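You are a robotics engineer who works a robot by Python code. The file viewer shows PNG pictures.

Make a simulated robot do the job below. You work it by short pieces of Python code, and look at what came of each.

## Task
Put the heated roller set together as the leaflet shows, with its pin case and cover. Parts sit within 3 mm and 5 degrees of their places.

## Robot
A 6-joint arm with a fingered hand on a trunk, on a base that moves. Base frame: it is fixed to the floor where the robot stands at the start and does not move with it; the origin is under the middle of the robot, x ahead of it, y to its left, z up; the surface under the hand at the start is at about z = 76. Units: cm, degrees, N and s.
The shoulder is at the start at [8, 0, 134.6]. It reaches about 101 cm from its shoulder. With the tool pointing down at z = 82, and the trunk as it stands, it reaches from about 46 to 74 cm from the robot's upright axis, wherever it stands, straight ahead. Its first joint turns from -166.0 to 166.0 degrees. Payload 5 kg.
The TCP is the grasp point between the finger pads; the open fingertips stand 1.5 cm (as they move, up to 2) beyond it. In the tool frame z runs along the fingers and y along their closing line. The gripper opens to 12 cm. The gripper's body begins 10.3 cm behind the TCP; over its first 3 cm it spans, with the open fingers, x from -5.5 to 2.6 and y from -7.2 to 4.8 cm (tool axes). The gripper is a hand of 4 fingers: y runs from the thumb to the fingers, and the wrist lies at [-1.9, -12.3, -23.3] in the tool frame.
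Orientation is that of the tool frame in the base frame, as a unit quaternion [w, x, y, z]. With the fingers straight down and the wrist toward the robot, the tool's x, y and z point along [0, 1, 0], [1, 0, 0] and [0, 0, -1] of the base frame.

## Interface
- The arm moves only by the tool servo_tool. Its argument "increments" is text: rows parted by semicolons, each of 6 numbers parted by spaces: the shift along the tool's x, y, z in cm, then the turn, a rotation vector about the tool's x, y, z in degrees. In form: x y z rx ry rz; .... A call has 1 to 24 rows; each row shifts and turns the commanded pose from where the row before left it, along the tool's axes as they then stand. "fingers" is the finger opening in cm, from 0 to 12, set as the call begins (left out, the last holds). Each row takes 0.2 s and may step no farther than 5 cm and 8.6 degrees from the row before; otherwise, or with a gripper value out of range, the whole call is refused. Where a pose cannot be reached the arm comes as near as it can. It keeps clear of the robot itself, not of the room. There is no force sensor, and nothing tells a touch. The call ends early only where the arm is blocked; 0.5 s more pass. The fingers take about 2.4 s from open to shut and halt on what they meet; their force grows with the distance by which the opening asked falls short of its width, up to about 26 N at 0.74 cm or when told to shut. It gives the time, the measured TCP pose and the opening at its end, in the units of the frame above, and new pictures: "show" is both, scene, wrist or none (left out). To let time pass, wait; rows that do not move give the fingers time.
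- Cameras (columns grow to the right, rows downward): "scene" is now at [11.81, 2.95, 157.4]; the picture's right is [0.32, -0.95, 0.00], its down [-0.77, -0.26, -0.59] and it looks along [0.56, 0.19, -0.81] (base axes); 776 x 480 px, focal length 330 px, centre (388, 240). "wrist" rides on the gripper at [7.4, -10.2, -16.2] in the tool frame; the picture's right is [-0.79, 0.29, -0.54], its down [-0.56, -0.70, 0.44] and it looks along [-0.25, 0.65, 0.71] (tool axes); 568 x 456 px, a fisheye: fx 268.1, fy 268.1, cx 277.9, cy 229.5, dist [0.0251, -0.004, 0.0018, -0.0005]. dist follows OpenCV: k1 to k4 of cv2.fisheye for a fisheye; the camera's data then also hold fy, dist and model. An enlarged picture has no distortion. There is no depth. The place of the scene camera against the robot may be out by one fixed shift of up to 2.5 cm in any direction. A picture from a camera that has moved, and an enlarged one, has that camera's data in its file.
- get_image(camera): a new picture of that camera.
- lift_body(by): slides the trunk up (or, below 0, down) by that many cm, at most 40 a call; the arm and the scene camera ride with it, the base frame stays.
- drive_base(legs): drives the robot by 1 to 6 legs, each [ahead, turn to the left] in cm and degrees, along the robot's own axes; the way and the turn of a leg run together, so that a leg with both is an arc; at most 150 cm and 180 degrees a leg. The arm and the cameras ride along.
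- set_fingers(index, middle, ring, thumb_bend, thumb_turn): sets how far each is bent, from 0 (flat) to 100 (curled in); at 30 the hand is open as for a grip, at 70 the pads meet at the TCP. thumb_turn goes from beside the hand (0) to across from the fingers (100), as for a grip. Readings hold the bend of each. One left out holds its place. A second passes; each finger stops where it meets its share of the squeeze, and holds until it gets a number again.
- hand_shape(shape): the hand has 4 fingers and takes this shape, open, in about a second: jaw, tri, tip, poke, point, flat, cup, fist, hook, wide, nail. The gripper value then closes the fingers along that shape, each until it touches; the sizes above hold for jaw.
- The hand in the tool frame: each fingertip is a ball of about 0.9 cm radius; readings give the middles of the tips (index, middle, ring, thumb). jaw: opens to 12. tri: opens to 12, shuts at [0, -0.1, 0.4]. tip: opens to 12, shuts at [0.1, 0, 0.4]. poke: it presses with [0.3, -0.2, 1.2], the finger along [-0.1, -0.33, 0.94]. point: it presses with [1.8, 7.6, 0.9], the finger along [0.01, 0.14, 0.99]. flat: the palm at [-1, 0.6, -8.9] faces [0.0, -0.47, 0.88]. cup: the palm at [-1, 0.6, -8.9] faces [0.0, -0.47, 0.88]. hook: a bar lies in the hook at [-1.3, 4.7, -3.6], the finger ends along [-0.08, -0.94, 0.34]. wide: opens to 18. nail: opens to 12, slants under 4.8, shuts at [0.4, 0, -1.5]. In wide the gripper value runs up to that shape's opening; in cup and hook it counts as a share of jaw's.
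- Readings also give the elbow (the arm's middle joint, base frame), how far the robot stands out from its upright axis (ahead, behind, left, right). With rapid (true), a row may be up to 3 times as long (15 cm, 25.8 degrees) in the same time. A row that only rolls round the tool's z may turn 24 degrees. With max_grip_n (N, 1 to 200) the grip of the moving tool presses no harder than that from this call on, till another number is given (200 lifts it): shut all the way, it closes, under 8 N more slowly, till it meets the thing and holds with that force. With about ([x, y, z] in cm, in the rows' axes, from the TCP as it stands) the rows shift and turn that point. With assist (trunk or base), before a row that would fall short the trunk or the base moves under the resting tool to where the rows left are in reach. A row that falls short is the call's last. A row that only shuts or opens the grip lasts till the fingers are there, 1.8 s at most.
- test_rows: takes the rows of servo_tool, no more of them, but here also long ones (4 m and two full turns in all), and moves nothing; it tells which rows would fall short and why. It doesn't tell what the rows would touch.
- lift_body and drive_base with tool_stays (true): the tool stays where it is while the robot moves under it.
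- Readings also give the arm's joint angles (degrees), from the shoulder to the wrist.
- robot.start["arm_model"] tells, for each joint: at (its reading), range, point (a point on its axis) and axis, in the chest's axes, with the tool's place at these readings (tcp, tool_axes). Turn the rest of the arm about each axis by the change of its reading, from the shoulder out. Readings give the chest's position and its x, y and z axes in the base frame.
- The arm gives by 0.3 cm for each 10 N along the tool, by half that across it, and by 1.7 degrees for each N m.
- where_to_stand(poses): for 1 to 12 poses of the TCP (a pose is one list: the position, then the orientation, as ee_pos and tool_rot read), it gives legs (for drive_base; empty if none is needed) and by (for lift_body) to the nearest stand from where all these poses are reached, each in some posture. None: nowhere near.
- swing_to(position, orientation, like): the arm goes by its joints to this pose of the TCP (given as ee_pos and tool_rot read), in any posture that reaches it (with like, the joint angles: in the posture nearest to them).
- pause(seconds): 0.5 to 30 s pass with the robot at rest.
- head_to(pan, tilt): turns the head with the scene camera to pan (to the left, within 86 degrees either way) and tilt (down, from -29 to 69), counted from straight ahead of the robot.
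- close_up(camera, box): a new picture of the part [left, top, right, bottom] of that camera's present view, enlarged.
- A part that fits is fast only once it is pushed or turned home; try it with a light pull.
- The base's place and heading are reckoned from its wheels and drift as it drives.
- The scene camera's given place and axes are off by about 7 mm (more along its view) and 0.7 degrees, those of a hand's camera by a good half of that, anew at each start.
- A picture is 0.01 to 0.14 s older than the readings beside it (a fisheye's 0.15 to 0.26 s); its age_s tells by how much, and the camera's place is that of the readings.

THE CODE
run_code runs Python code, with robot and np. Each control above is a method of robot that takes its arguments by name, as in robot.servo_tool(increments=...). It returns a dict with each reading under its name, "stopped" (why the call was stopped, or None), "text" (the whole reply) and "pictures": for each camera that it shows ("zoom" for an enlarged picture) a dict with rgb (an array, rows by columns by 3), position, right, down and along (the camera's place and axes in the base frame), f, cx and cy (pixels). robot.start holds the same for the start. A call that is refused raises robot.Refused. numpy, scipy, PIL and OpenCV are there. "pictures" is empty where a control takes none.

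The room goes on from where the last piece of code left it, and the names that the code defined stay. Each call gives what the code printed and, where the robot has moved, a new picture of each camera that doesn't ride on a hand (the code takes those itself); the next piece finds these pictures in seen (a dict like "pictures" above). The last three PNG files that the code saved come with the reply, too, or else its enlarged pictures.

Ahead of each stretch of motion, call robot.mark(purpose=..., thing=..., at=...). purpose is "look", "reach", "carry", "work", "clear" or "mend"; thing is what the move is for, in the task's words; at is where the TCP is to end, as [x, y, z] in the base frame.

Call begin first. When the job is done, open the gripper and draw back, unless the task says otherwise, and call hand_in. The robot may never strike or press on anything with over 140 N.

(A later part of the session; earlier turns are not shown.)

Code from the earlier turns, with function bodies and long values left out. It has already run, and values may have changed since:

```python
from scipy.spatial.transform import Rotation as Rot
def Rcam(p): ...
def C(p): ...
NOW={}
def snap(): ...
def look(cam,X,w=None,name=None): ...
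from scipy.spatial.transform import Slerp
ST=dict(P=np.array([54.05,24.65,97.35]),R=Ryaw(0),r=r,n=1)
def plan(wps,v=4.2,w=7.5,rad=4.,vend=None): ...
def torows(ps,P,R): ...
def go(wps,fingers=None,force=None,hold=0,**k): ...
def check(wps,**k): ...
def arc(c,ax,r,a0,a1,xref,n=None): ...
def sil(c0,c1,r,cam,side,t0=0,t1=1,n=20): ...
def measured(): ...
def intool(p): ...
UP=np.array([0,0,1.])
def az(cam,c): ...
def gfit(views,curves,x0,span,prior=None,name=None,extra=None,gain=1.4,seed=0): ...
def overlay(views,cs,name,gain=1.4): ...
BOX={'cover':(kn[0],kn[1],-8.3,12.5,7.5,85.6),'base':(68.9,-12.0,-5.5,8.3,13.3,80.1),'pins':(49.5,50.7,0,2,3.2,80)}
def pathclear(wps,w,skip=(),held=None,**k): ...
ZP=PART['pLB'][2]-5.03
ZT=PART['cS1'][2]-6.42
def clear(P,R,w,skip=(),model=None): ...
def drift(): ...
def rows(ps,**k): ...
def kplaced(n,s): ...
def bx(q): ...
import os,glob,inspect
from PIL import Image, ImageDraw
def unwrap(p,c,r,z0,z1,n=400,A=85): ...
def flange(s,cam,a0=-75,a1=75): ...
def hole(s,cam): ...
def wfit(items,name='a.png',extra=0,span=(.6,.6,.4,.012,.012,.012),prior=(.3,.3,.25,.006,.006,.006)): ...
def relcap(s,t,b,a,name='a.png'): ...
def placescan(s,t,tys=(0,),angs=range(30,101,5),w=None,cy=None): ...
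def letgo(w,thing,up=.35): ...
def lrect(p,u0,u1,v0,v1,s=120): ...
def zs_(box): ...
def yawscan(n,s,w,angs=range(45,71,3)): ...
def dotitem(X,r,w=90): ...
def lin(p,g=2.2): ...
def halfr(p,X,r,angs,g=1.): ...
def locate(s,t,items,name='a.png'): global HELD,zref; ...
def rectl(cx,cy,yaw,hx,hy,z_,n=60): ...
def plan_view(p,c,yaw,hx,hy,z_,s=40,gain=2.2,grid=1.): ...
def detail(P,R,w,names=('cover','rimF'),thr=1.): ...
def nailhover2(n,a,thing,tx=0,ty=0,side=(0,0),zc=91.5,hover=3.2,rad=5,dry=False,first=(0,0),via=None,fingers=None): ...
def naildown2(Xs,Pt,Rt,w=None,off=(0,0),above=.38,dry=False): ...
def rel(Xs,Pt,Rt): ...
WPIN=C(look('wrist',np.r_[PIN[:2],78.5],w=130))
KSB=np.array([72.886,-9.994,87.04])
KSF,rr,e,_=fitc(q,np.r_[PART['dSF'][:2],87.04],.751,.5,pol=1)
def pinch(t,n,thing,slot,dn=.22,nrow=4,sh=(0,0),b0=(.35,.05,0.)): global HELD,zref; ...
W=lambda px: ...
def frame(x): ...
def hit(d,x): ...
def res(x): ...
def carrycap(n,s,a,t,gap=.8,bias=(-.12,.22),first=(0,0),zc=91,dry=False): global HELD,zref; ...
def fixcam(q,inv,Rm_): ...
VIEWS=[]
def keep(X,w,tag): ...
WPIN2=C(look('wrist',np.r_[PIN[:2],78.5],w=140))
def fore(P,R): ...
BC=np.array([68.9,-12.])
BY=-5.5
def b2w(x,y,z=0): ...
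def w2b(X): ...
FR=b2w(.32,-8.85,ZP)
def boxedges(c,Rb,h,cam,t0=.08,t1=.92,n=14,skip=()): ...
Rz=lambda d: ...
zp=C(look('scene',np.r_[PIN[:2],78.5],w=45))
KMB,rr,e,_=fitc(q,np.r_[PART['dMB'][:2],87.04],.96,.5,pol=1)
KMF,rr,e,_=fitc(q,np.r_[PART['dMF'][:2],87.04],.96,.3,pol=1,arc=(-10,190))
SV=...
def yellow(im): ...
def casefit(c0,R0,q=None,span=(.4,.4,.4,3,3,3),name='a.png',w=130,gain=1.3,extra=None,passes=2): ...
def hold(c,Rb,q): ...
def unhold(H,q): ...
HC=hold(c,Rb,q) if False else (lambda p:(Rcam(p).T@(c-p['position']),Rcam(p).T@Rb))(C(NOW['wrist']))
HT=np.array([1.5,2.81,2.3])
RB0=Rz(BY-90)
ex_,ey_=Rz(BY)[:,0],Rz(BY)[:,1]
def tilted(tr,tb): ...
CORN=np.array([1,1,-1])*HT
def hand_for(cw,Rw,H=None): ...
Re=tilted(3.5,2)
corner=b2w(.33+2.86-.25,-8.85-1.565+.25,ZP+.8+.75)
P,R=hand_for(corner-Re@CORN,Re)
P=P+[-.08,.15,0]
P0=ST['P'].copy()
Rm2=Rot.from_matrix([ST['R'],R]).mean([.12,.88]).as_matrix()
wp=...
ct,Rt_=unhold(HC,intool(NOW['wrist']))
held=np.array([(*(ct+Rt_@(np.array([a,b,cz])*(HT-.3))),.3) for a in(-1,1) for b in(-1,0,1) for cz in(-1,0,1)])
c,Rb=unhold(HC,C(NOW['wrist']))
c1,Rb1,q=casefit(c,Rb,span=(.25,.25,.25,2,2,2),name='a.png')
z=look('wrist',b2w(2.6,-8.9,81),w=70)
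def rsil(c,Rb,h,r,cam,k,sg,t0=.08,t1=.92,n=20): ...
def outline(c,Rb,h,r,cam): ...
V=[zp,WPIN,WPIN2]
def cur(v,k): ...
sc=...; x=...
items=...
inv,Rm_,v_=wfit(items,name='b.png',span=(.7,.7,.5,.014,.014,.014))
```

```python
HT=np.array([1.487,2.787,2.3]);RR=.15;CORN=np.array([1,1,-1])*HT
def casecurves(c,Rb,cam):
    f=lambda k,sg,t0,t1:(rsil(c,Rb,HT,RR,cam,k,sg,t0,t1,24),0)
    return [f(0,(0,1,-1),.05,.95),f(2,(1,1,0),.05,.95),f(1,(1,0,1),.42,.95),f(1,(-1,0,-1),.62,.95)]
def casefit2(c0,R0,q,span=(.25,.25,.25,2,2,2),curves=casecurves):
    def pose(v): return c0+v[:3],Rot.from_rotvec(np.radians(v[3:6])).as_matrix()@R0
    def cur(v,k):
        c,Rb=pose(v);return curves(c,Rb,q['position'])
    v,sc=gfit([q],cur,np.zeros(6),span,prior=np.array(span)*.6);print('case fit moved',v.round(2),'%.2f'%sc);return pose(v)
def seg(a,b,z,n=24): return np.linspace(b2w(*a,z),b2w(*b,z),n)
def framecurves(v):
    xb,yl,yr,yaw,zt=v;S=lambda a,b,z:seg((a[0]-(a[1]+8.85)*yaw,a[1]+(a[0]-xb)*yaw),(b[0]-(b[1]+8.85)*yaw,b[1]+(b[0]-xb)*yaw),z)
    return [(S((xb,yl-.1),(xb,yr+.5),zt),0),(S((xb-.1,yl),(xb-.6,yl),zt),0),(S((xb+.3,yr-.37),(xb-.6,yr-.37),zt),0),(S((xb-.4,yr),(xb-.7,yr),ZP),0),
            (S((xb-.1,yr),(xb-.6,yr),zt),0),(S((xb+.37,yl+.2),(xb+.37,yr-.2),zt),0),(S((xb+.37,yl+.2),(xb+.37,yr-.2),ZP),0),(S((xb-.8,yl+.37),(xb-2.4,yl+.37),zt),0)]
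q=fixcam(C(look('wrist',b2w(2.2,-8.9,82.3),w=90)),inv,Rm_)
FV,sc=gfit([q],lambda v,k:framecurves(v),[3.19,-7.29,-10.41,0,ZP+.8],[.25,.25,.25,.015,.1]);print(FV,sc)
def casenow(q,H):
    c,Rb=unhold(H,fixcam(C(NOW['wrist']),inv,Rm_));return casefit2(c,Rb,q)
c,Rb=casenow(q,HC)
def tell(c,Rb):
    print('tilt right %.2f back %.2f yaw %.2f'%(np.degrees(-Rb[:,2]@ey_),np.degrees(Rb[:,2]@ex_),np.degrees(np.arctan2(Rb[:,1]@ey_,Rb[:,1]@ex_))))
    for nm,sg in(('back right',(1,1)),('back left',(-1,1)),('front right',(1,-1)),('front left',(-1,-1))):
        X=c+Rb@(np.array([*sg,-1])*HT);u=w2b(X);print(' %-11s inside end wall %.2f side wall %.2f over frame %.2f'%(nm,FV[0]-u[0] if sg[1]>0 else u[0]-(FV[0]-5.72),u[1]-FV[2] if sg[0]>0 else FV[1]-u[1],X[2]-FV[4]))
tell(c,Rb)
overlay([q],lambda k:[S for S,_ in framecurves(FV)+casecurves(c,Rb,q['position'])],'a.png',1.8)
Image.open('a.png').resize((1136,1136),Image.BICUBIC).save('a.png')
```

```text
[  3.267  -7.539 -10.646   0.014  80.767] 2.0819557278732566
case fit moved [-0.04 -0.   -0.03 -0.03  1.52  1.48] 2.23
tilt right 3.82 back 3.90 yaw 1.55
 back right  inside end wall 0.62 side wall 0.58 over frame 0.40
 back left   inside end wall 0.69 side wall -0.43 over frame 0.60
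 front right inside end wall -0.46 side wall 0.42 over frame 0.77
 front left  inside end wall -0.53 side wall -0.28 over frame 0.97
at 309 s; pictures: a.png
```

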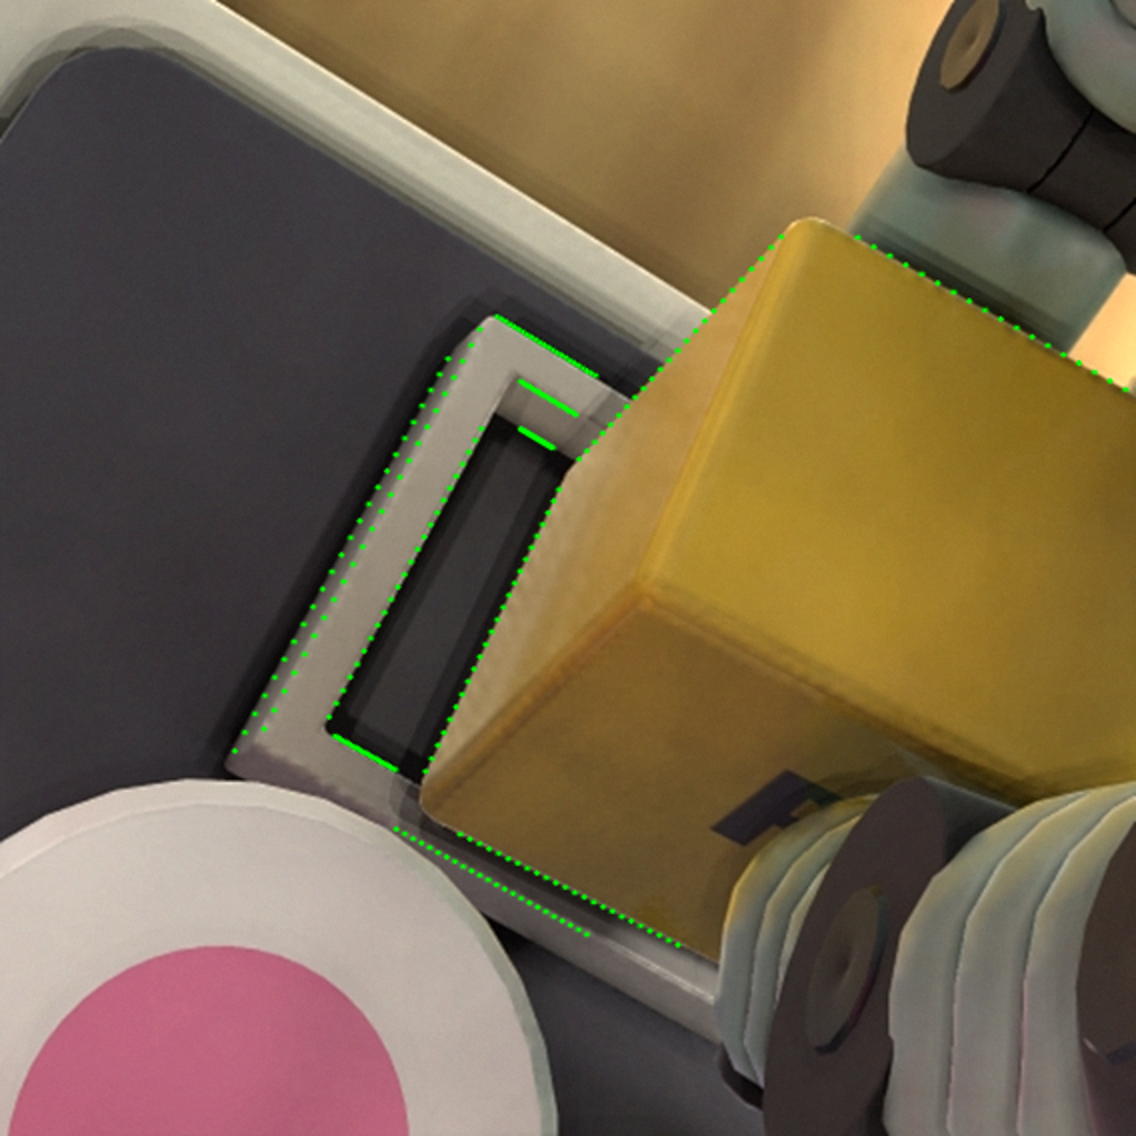

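```python
def casemove(c,Rb,inx,iny,over,tr,tb,dyaw,comp=.6):
    """commanded pose that brings the leading corner there, relative to what is seen now"""
    yaw=np.degrees(np.arctan2(Rb[:,1]@ey_,Rb[:,1]@ex_));Rw=Rz(yaw+dyaw)@tilted(tr,tb);dR=Rw@Rb.T
    K=c+Rb@CORN;K2=b2w(FV[0]-inx,FV[2]+iny,FV[4]+over)-np.r_[drift()*comp,0];Pm=measured()[0]
    return ST['P']+(K2+dR@(Pm-K)-Pm),dR@ST['R']
def between(P,R,fr):
    sl=Slerp([0,1],Rot.from_matrix([ST['R'],R]));return [(ST['P']+(P-ST['P'])*np.array([f,f,g]),sl(f).as_matrix()) for f,g in fr]
def caselook():
    global HC,inv,Rm_,FV,c,Rb,q
    inv,Rm_,v_=wfit(items,name=None,span=(.7,.7,.5,.014,.014,.014))
    q=fixcam(C(look('wrist',b2w(2.2,-8.9,82.0),w=90)),inv,Rm_);c,Rb=casenow(q,HC)
    cur=lambda v:[framecurves(v)[i] for i in FKEEP]
    v,sc=gfit([q],lambda v,k:cur(np.r_[v[0],FV[1]+v[1],FV[2]+v[1],v[2],FV[4]]),[FV[0],0,FV[3]],[.12,.12,.01]);print('frame',v,'%.2f'%sc)
    FV=np.r_[v[0],FV[1]+v[1],FV[2]+v[1],v[2],FV[4]];tell(c,Rb)
    p=fixcam(C(NOW['wrist']),inv,Rm_);HC=(Rcam(p).T@(c-p['position']),Rcam(p).T@Rb)
    overlay([q],lambda k:[S for S,_ in cur(FV)+casecurves(c,Rb,q['position'])],'a.png',1.8);Image.open('a.png').resize((1136,1136),Image.BICUBIC).save('a.png')
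    z=look('wrist',b2w(3,-9.1,80.8),w=48);Image.fromarray(np.clip(z['rgb']*1.8,0,255).astype(np.uint8)).resize((1136,1136),Image.BICUBIC).save('b.png')
p_=fixcam(C(NOW['wrist']),inv,Rm_);HC=(Rcam(p_).T@(c-p_['position']),Rcam(p_).T@Rb)
FKEEP=[0,2,5,6,7]
P,R=casemove(c,Rb,.2,.22,-.08,3.8,3.,-.9);Pa=measured()[0];print(P-ST['P'])
robot.mark(purpose='carry',thing='pin case',at=list(P-[0,0,.7]))
rows(between(P,R,[(.5,.2),(1,.6),(1,1)]));snap();print('moved',measured()[0]-Pa);caselook()
```

```text
[ 0.267 -0.316 -0.52 ]
t 309.4 at [ 68.5  -21.04  85.04] err [-0.036 -0.022 -0.314] [0.344 0.298 0.105] w 2.55 chest z 140.05 
tips [1.26, 2.04, 0.54] [-0.01, -2.28, 0.33]
moved [ 0.46 -0.35 -0.4 ]
pose [-0.12   0.172 -0.12 ] [-0.09  0.17  0.16] 2.65
case fit moved [-0.02 -0.03 -0.06  0.38  0.05  0.19] 2.39
frame [3.267 0.007 0.016] 2.10
tilt right 3.95 back 3.17 yaw 0.84
 back right  inside end wall 0.15 side wall 0.35 over frame -0.00
 back left   inside end wall 0.18 side wall -0.21 over frame 0.20
 front right inside end wall 0.01 side wall 0.27 over frame 0.30
 front left  inside end wall -0.02 side wall -0.13 over frame 0.51
at 309 s; pictures: scene, a.png, b.png
```

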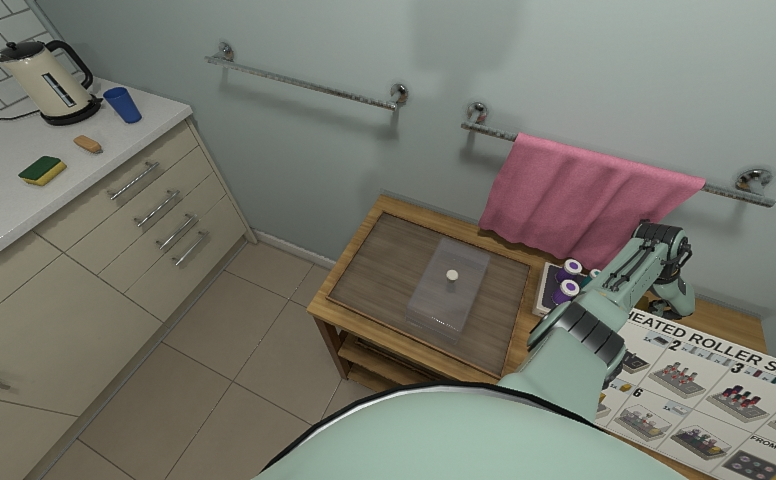

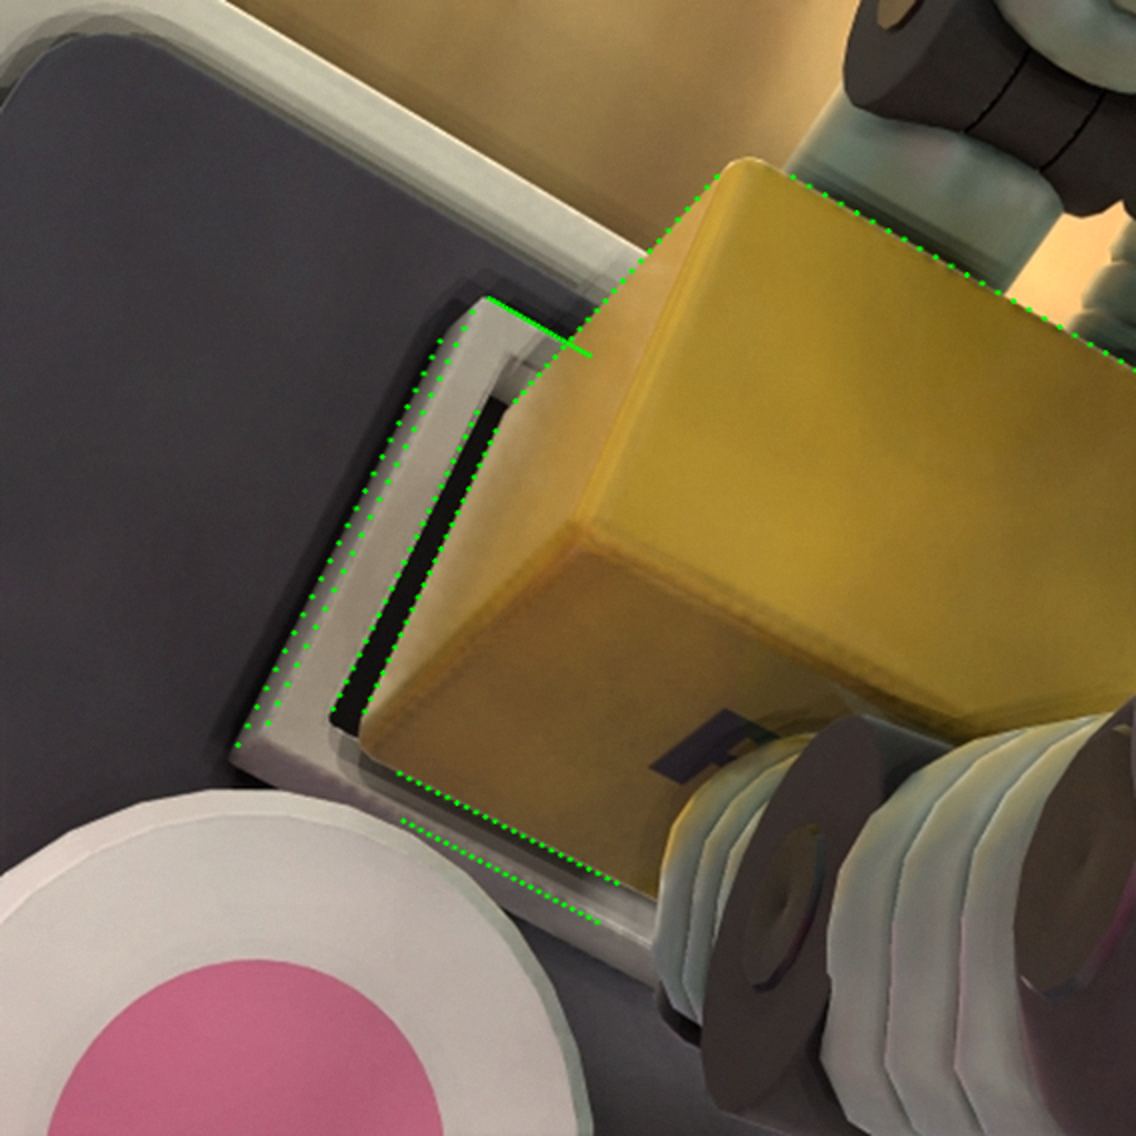

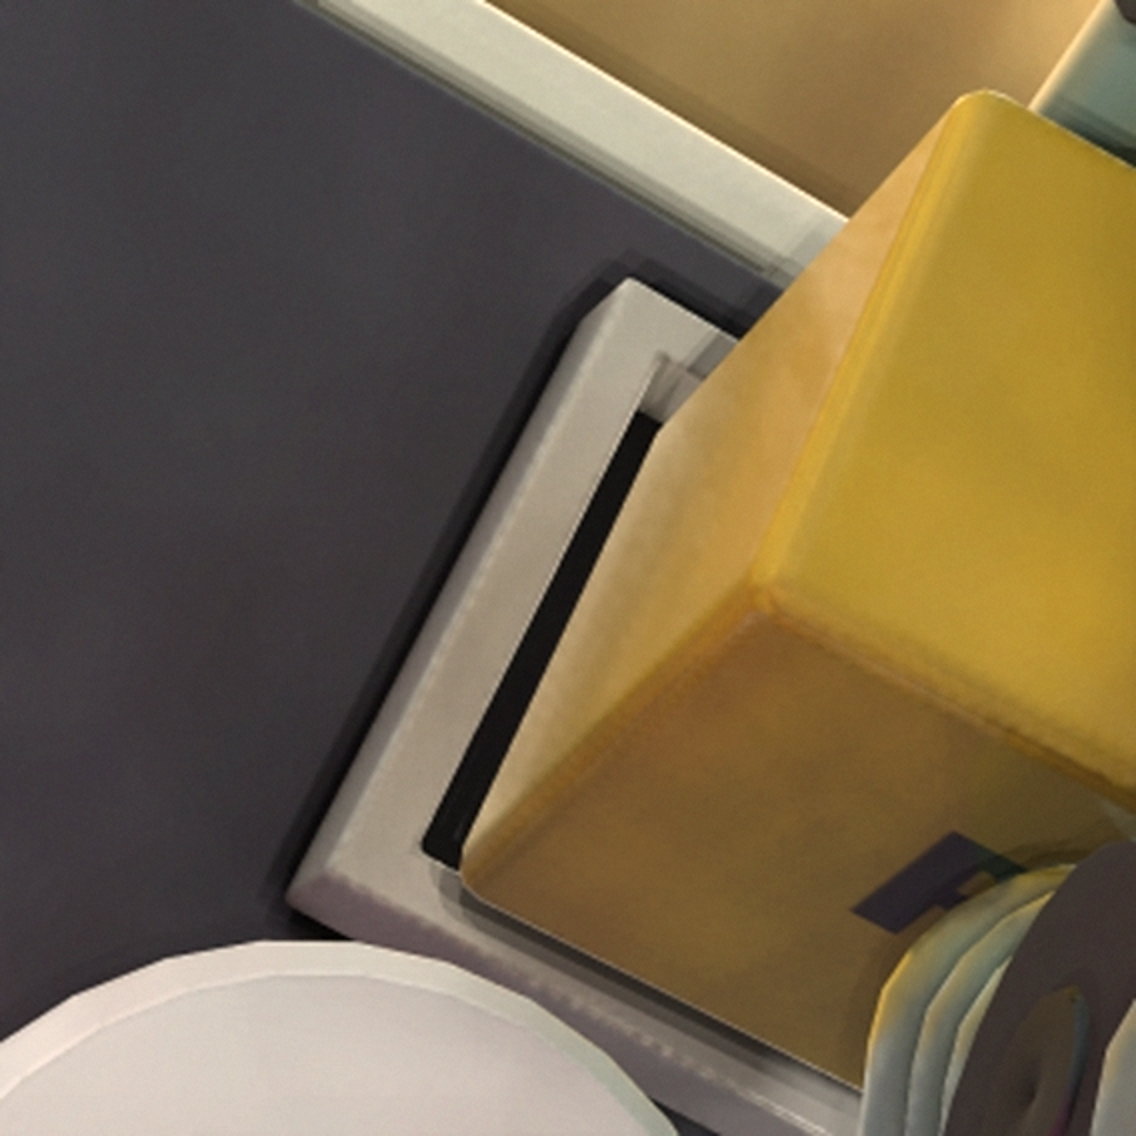

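```python
P,R=casemove(c,Rb,.04,.05,-.2,3.2,2.4,0);Pa=measured()[0];print(P-ST['P'])
rows(between(P,R,[(.5,.3),(1,.65),(1,1)]));snap();print('moved',measured()[0]-Pa);caselook()
```

```text
[ 0.013 -0.232 -0.248]
t 310.2 at [ 68.52 -21.13  84.79] err [-0.029  0.12  -0.316] [ 0.462  0.192 -0.038] w 2.61 chest z 140.05 
tips [1.26, 2.04, 0.54] [-0.01, -2.28, 0.33]
moved [ 0.02 -0.09 -0.25]
pose [-0.061  0.294  0.12 ] [ 0.04 -0.08  0.18] 2.52
case fit moved [-0.01 -0.03 -0.05  0.22 -0.42  0.21] 2.33
frame [3.283 0.009 0.014] 1.81
tilt right 3.55 back 2.02 yaw 0.99
 back right  inside end wall 0.09 side wall 0.02 over frame -0.53
 back left   inside end wall 0.14 side wall 0.12 over frame -0.34
 front right inside end wall 0.06 side wall -0.07 over frame -0.34
 front left  inside end wall 0.01 side wall 0.21 over frame -0.15
at 310 s; pictures: scene, a.png, b.png
```

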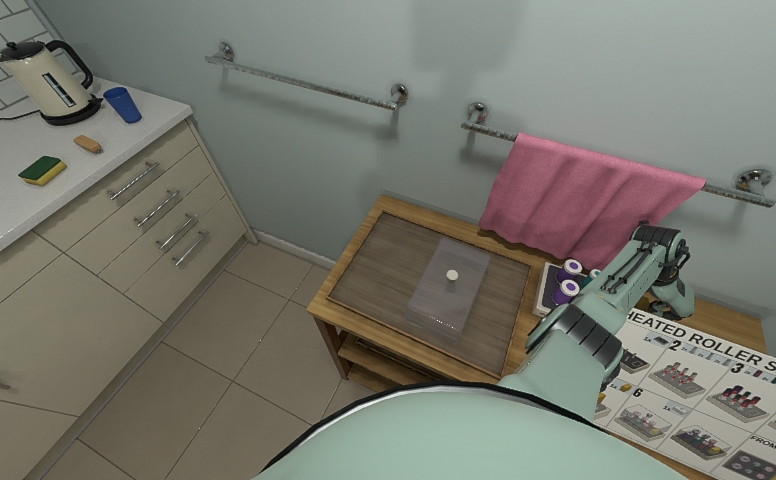

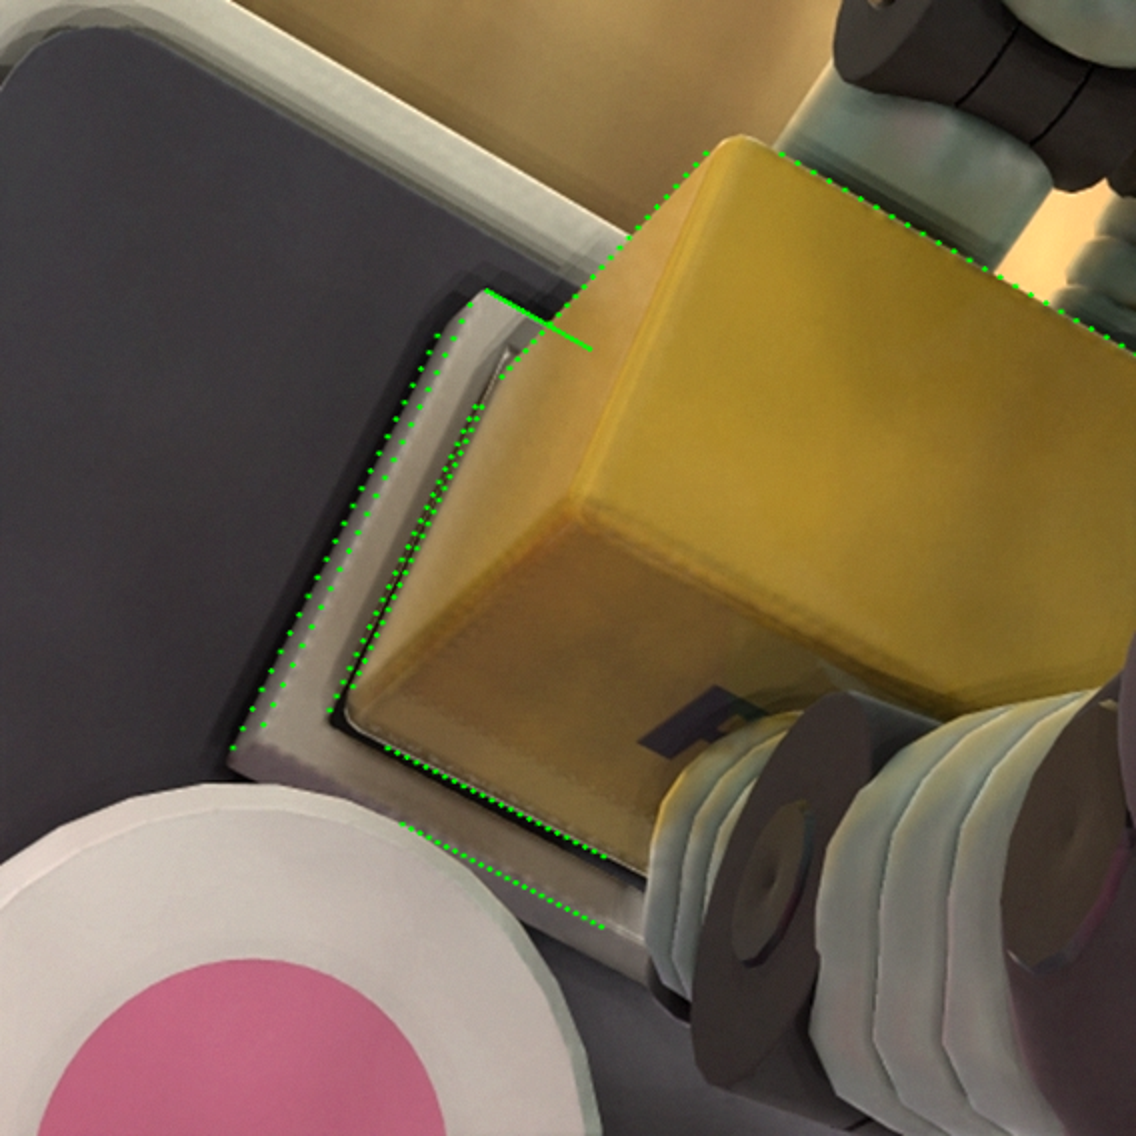

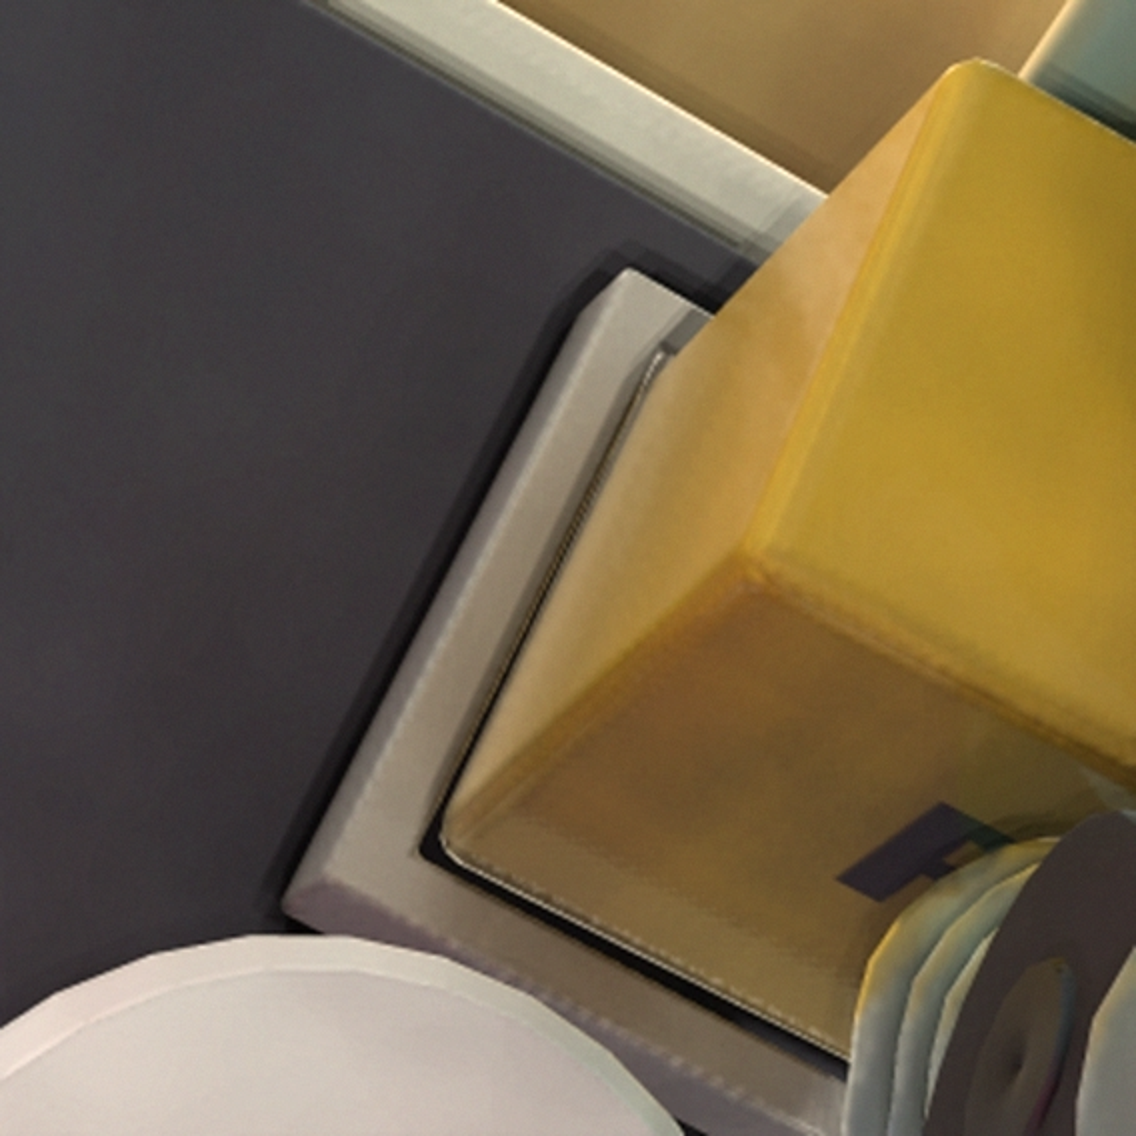

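```python
K=c+Rb@CORN;P,R=casemove(c,Rb,.08,.06,K[2]-FV[4],0,0,0,comp=.7);Pa=measured()[0]
cen=lambda P_,R_:(P_+R_@ST['R'].T@(c-Pa))[2]
P[2]+=cen(ST['P'],ST['R'])-cen(P,R)-1.0;print(P-ST['P'])
rows(between(P,R,[(.3,.2),(.6,.45),(.9,.7),(1,.9),(1,1)]));snap();print('moved',measured()[0]-Pa)
def casecurves(c,Rb,cam):
    f=lambda k,sg,t0,t1:(rsil(c,Rb,HT,RR,cam,k,sg,t0,t1,24),0)
    return [f(2,(1,1,0),.2,.95),f(1,(1,0,1),.42,.95)]+[(e,0) for e in (c+(np.linspace([-1.2,2.74,2.25],[1.2,2.74,2.25],20))@Rb.T,c+np.linspace([-1.44,2.5,2.25],[-1.44,.2,2.25],20)@Rb.T,c+np.linspace([-1.44,2.74,2],[-1.44,2.74,-1.3],20)@Rb.T)]
casefit2.__defaults__=((.25,.25,.25,2,2,2),casecurves)
caselook()
```

```text
[-0.127  0.403 -1.016]
t 311.5 at [ 68.47 -20.77  84.2 ] err [0.048 0.077 0.11 ] [ 0.297  0.002 -0.042] w 2.62 chest z 140.11 
tips [1.26, 2.04, 0.54] [-0.01, -2.28, 0.33]
moved [-0.05  0.36 -0.59]
pose [0.008 0.086 0.087] [-0.09 -0.09  0.11] 2.56
case fit moved [ 0.02  0.01  0.15 -1.15 -0.37  0.8 ] 1.47
frame [ 3.274 -0.007  0.012] 1.57
tilt right -1.31 back -0.74 yaw 1.71
 back right  inside end wall -0.00 side wall 0.12 over frame -0.71
 back left   inside end wall 0.08 side wall 0.01 over frame -0.78
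 front right inside end wall 0.15 side wall -0.04 over frame -0.78
 front left  inside end wall 0.07 side wall 0.18 over frame -0.85
at 312 s; pictures: scene, a.png, b.png
```

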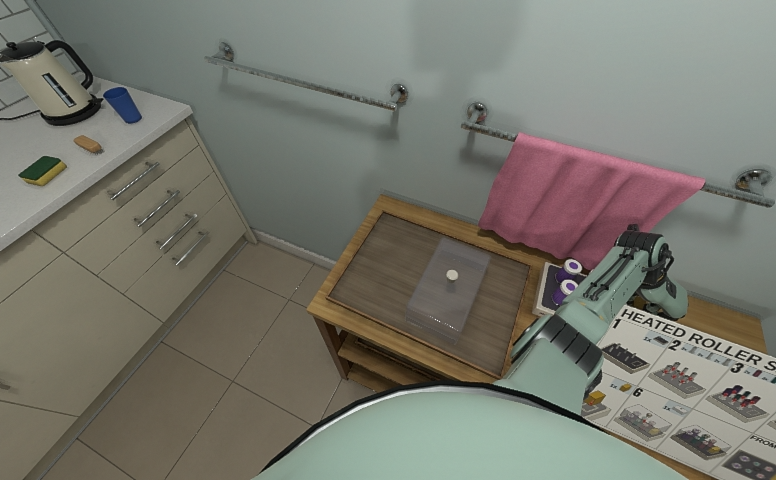

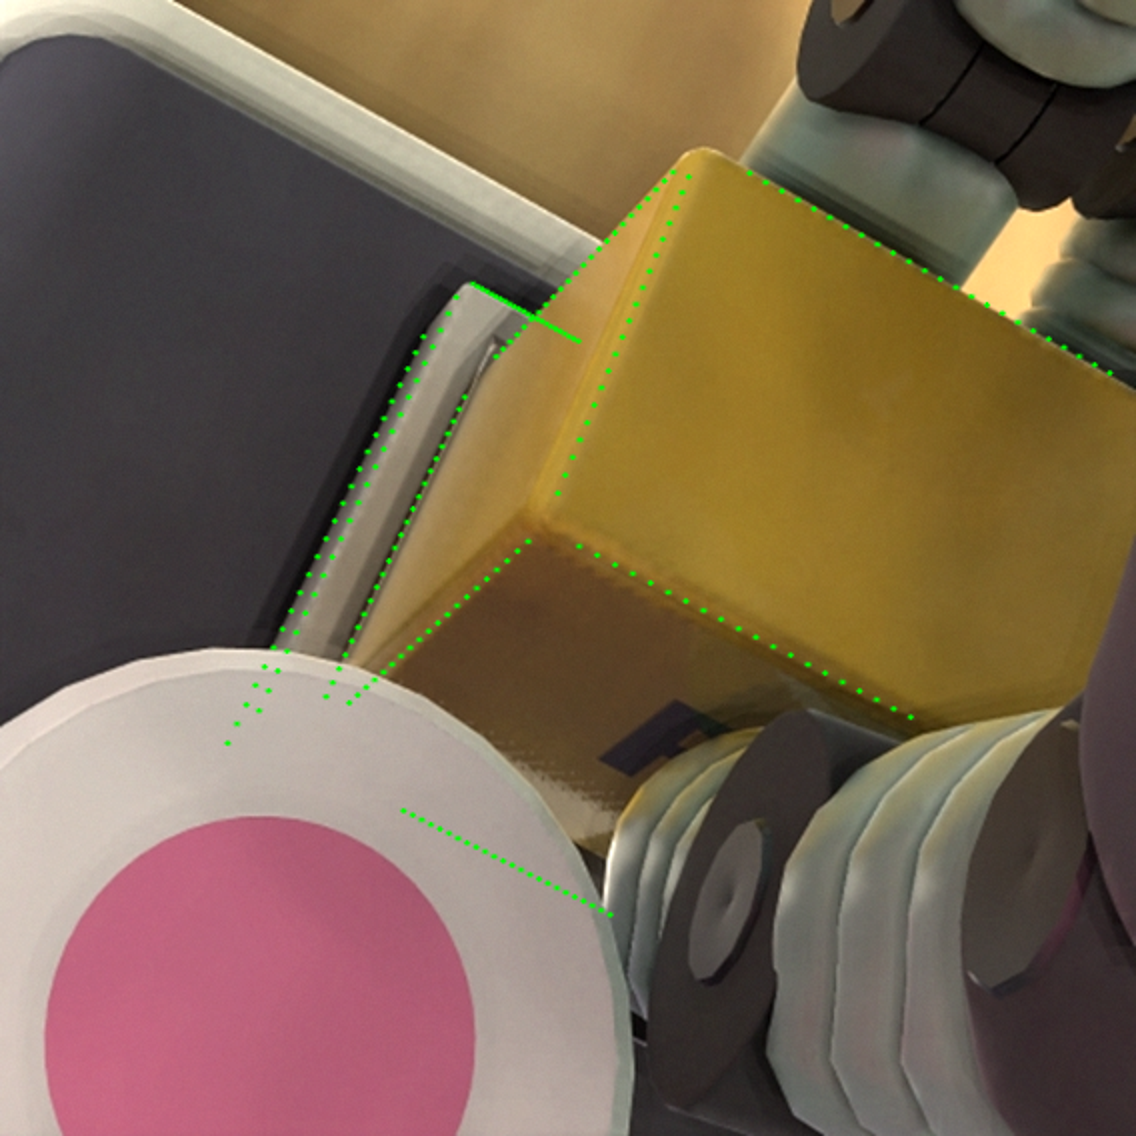

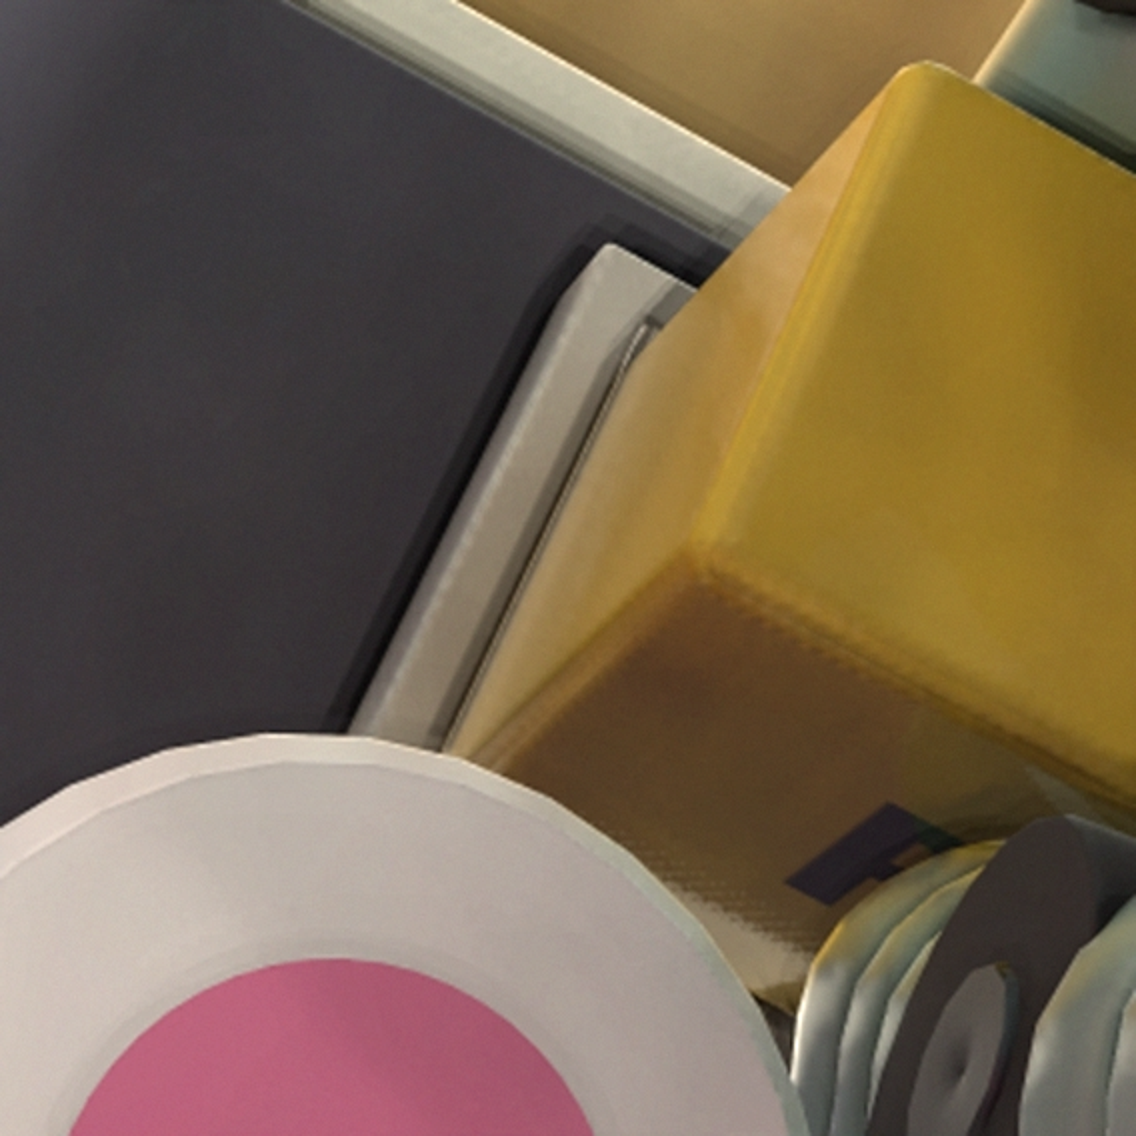

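```python
print(clear(*measured(),3.8,('pins','base')))
robot.mark(purpose='clear',thing='pin case',at=list(ST['P']+[0,0,8]))
rows([(ST['P']+[0,0,.05],ST['R'])]*3,fingers=3.8);snap();caselook()
BOX['pins']=(*b2w(.41,-9.09)[:2],BY,2.8,1.5,ZP+4.6)
```

```text
(np.float64(0.6035703056138872), 'kMF')
t 313.2 at [ 68.45 -20.84  83.81] err [ 0.028  0.007 -0.33 ] [ 0.531  0.11  -0.026] w 3.7 chest z 140.1 
tips [1.09, 2.83, 0.45] [-0.02, -2.87, 0.33]
pose [-0.041  0.32   0.095] [-0.04  0.04  0.19] 2.52
case fit moved [-0.02 -0.17  0.18  0.35 -0.1   0.11] 1.39
frame [3.27  0.002 0.01 ] 1.51
tilt right -0.84 back -0.60 yaw 1.81
 back right  inside end wall 0.02 side wall 0.02 over frame -0.85
 back left   inside end wall 0.12 side wall 0.11 over frame -0.90
 front right inside end wall 0.13 side wall -0.15 over frame -0.91
 front left  inside end wall 0.03 side wall 0.29 over frame -0.95
at 313 s; pictures: scene, a.png, b.png
```

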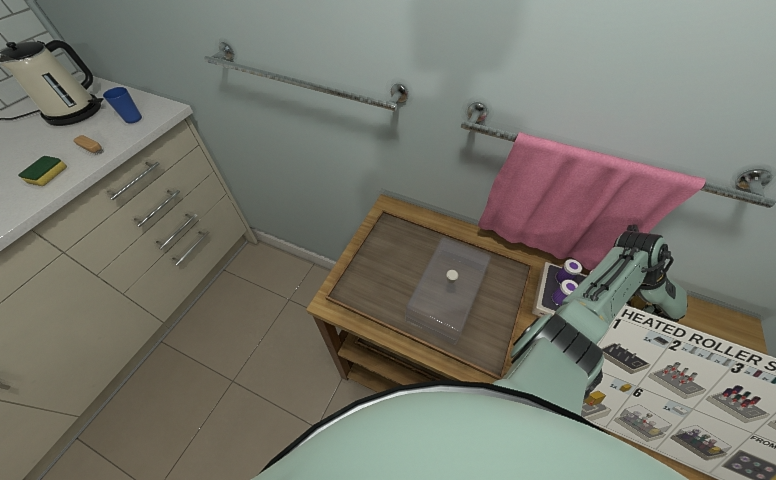

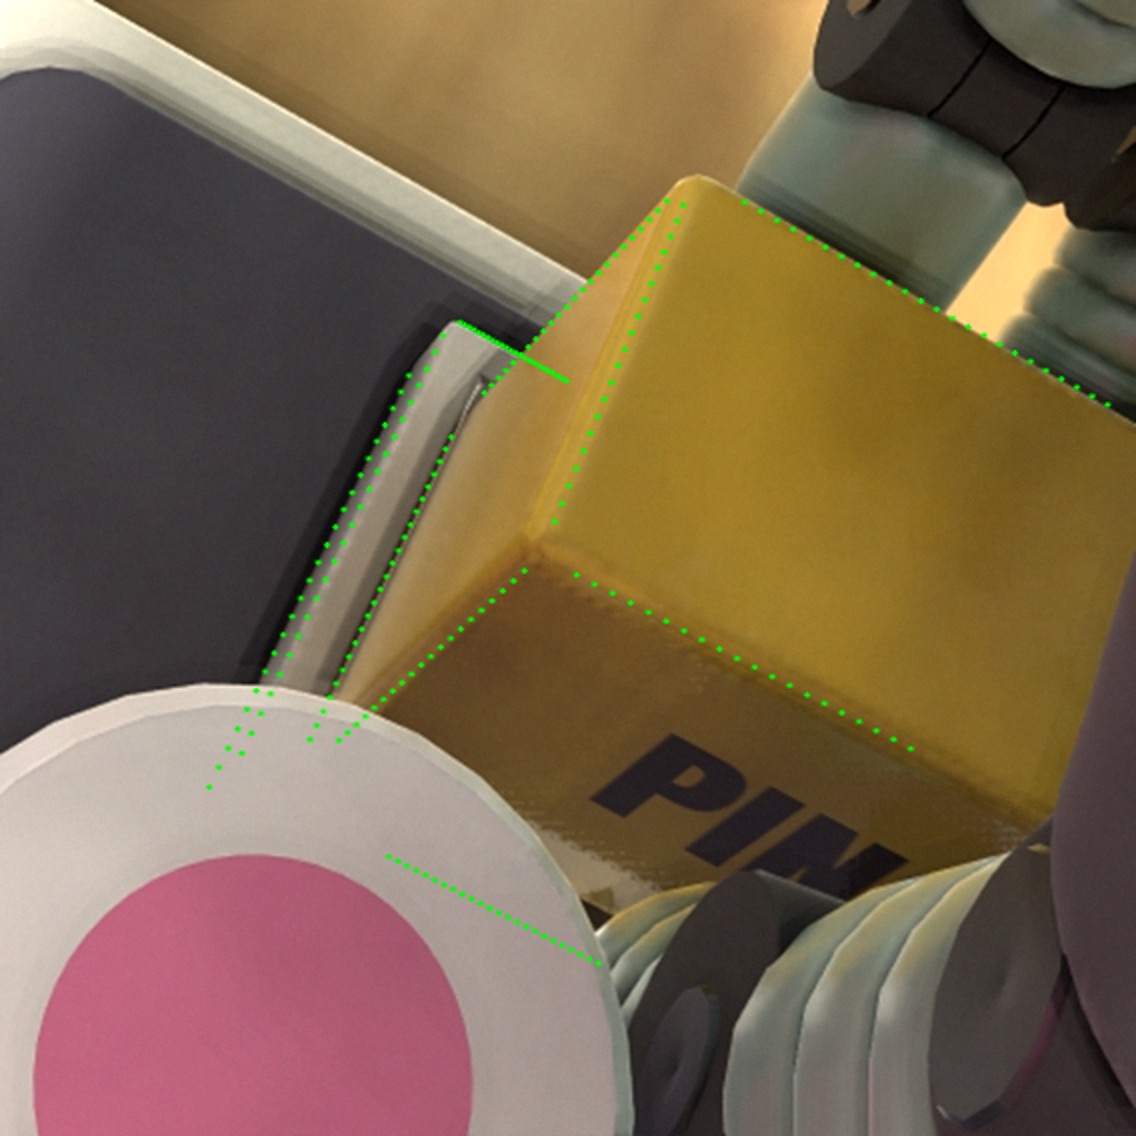

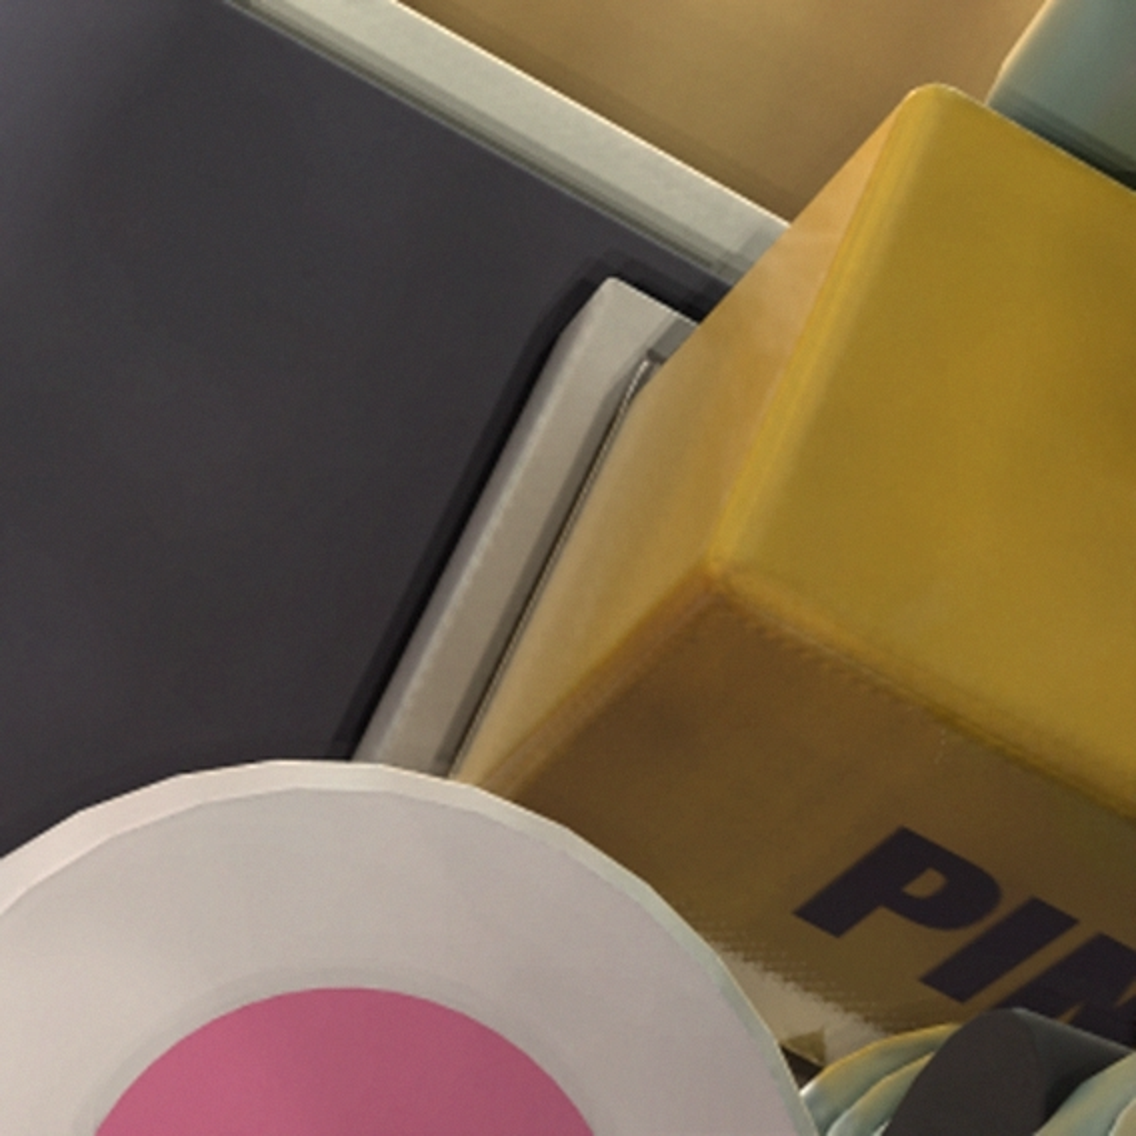

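```python
keep(b2w(4,-10,80),170,'baseR2');keep(b2w(4,2,80),200,'baseB')
ims=[plan_view(SV['L'],BC,BY,(-9.5,9.5),(7,15),ZP,s=45,gain=1.8,grid=1),plan_view(SV['R'],BC,BY,(-9.5,9.5),(-14.5,-6.5),ZP,s=45,gain=1.8,grid=1)]
ims+=[plan_view(VIEWS[1][1],BC,BY,(-9.5,9.5),(7,15),ZP,s=45,gain=1.8),plan_view(VIEWS[4][1],BC,BY,(-9.5,9.5),(7,15),ZP,s=45,gain=1.8),plan_view(VIEWS[6][1],BC,BY,(-9.5,9.5),(-14.5,-6.5),ZP,s=45,gain=1.8)]
Image.fromarray(np.hstack(ims)).save('a.png');print([t for t,_ in VIEWS])
```

```text
['frame', 'baseL', 'baseR', 'frame', 'baseL', 'baseR', 'baseR2', 'baseB']
at 313 s; pictures: a.png
```

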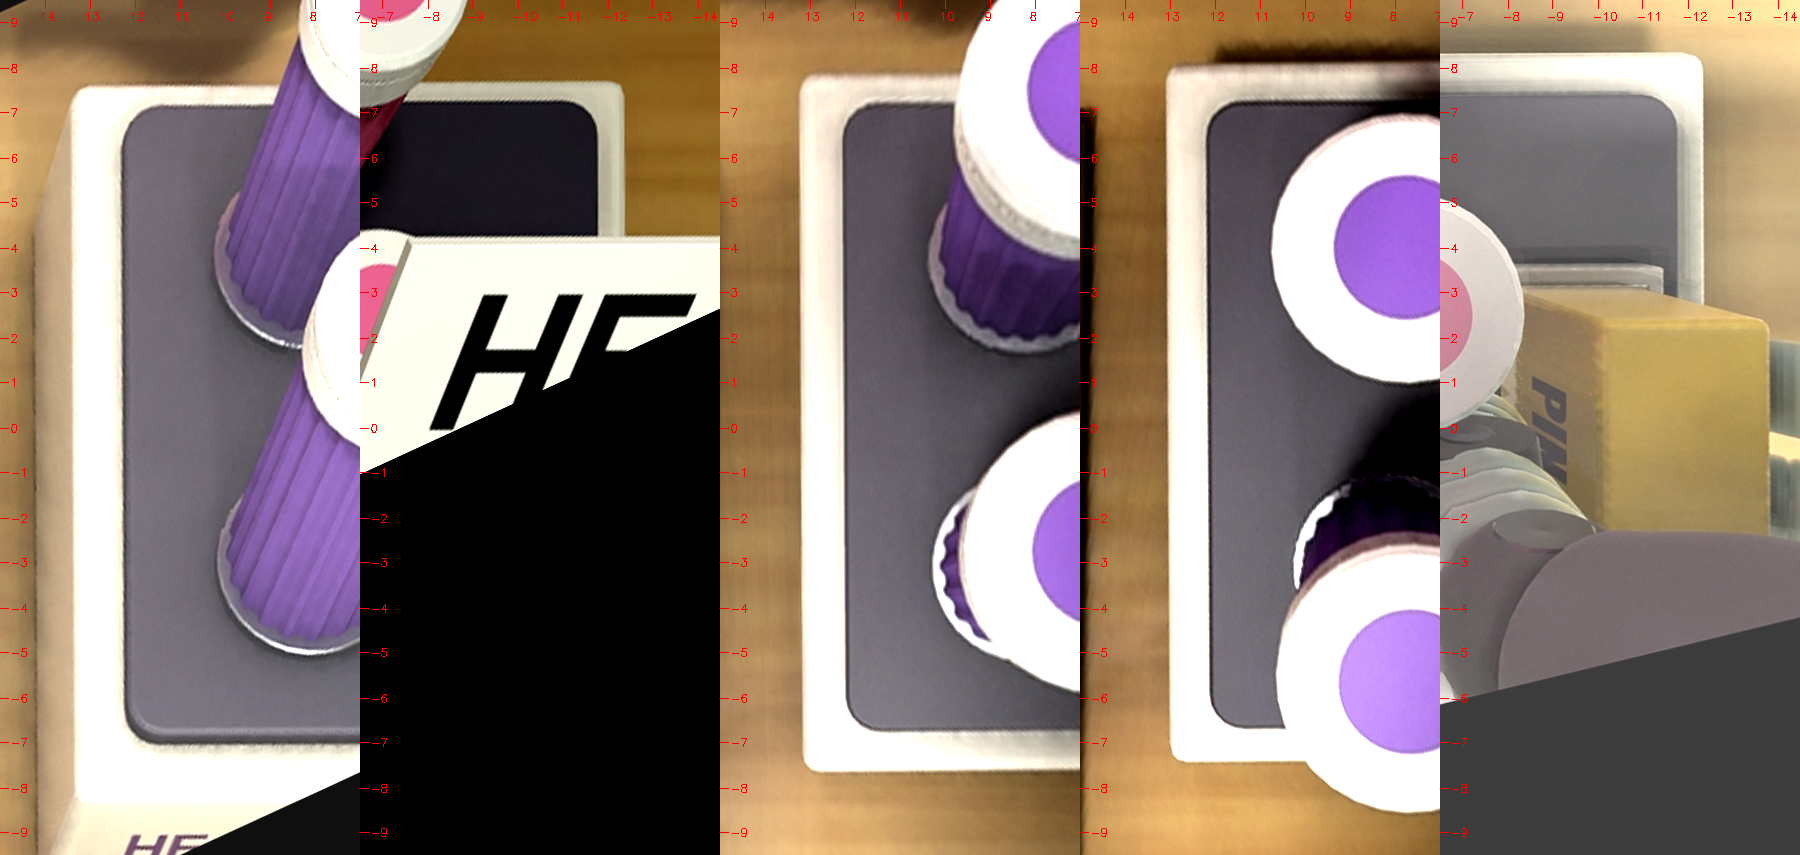

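```python
PL=b2w(.33,.2,ZP);PLY=-5.17;print(PL)
k=SV['knob'];KC=np.array([59.96,25.17]);e=az(k['position'].copy(),np.r_[KC,0])
def cur(v,i):
    z1,r1,z2,r2,z3,r3=v
    return [(arc(np.r_[KC,z1],UP,r1,100,260,e),0),(arc(np.r_[KC,z2],UP,r2,-70,70,e),0),(arc(np.r_[KC,z3],UP,r3,-70,70,e),0),(sil(np.r_[KC,z3],np.r_[KC,z3+.8],r3,k['position'],1),0),(sil(np.r_[KC,z3],np.r_[KC,z3+.8],r3,k['position'],-1),0)]
v,sc=gfit([k],cur,[87.4,1.52,86.5,1.55,84.9,1.05],[.4,.1,.4,.1,.4,.1],name='a.png',gain=1.1);print(v,sc)
A_=plan_view(SV['coverF'],KC,-8.,(-14,-9),(-9,9),ZT,s=80,gain=3,grid=.5);B_=plan_view(SV['coverB'],KC,-8.,(9,14),(-9,9),ZT,s=80,gain=3,grid=.5)
Image.fromarray(np.vstack([B_,A_])).save('b.png')
fs=[f for f in sorted(glob.glob('/workdir/runs/start0/pics/*wrist.png'),key=lambda f:int(os.path.basename(f).split('_')[0]))];print(len(fs),fs[-3:])
```

```text
[ 69.248 -11.833  80.046]
[87.507  1.498 86.808  1.496 84.96   1.089] 1.335347310243344
142 ['/workdir/runs/start0/pics/1184_wrist.png', '/workdir/runs/start0/pics/1196_wrist.png', '/workdir/runs/start0/pics/1208_wrist.png']
at 313 s; pictures: a.png, b.png
```

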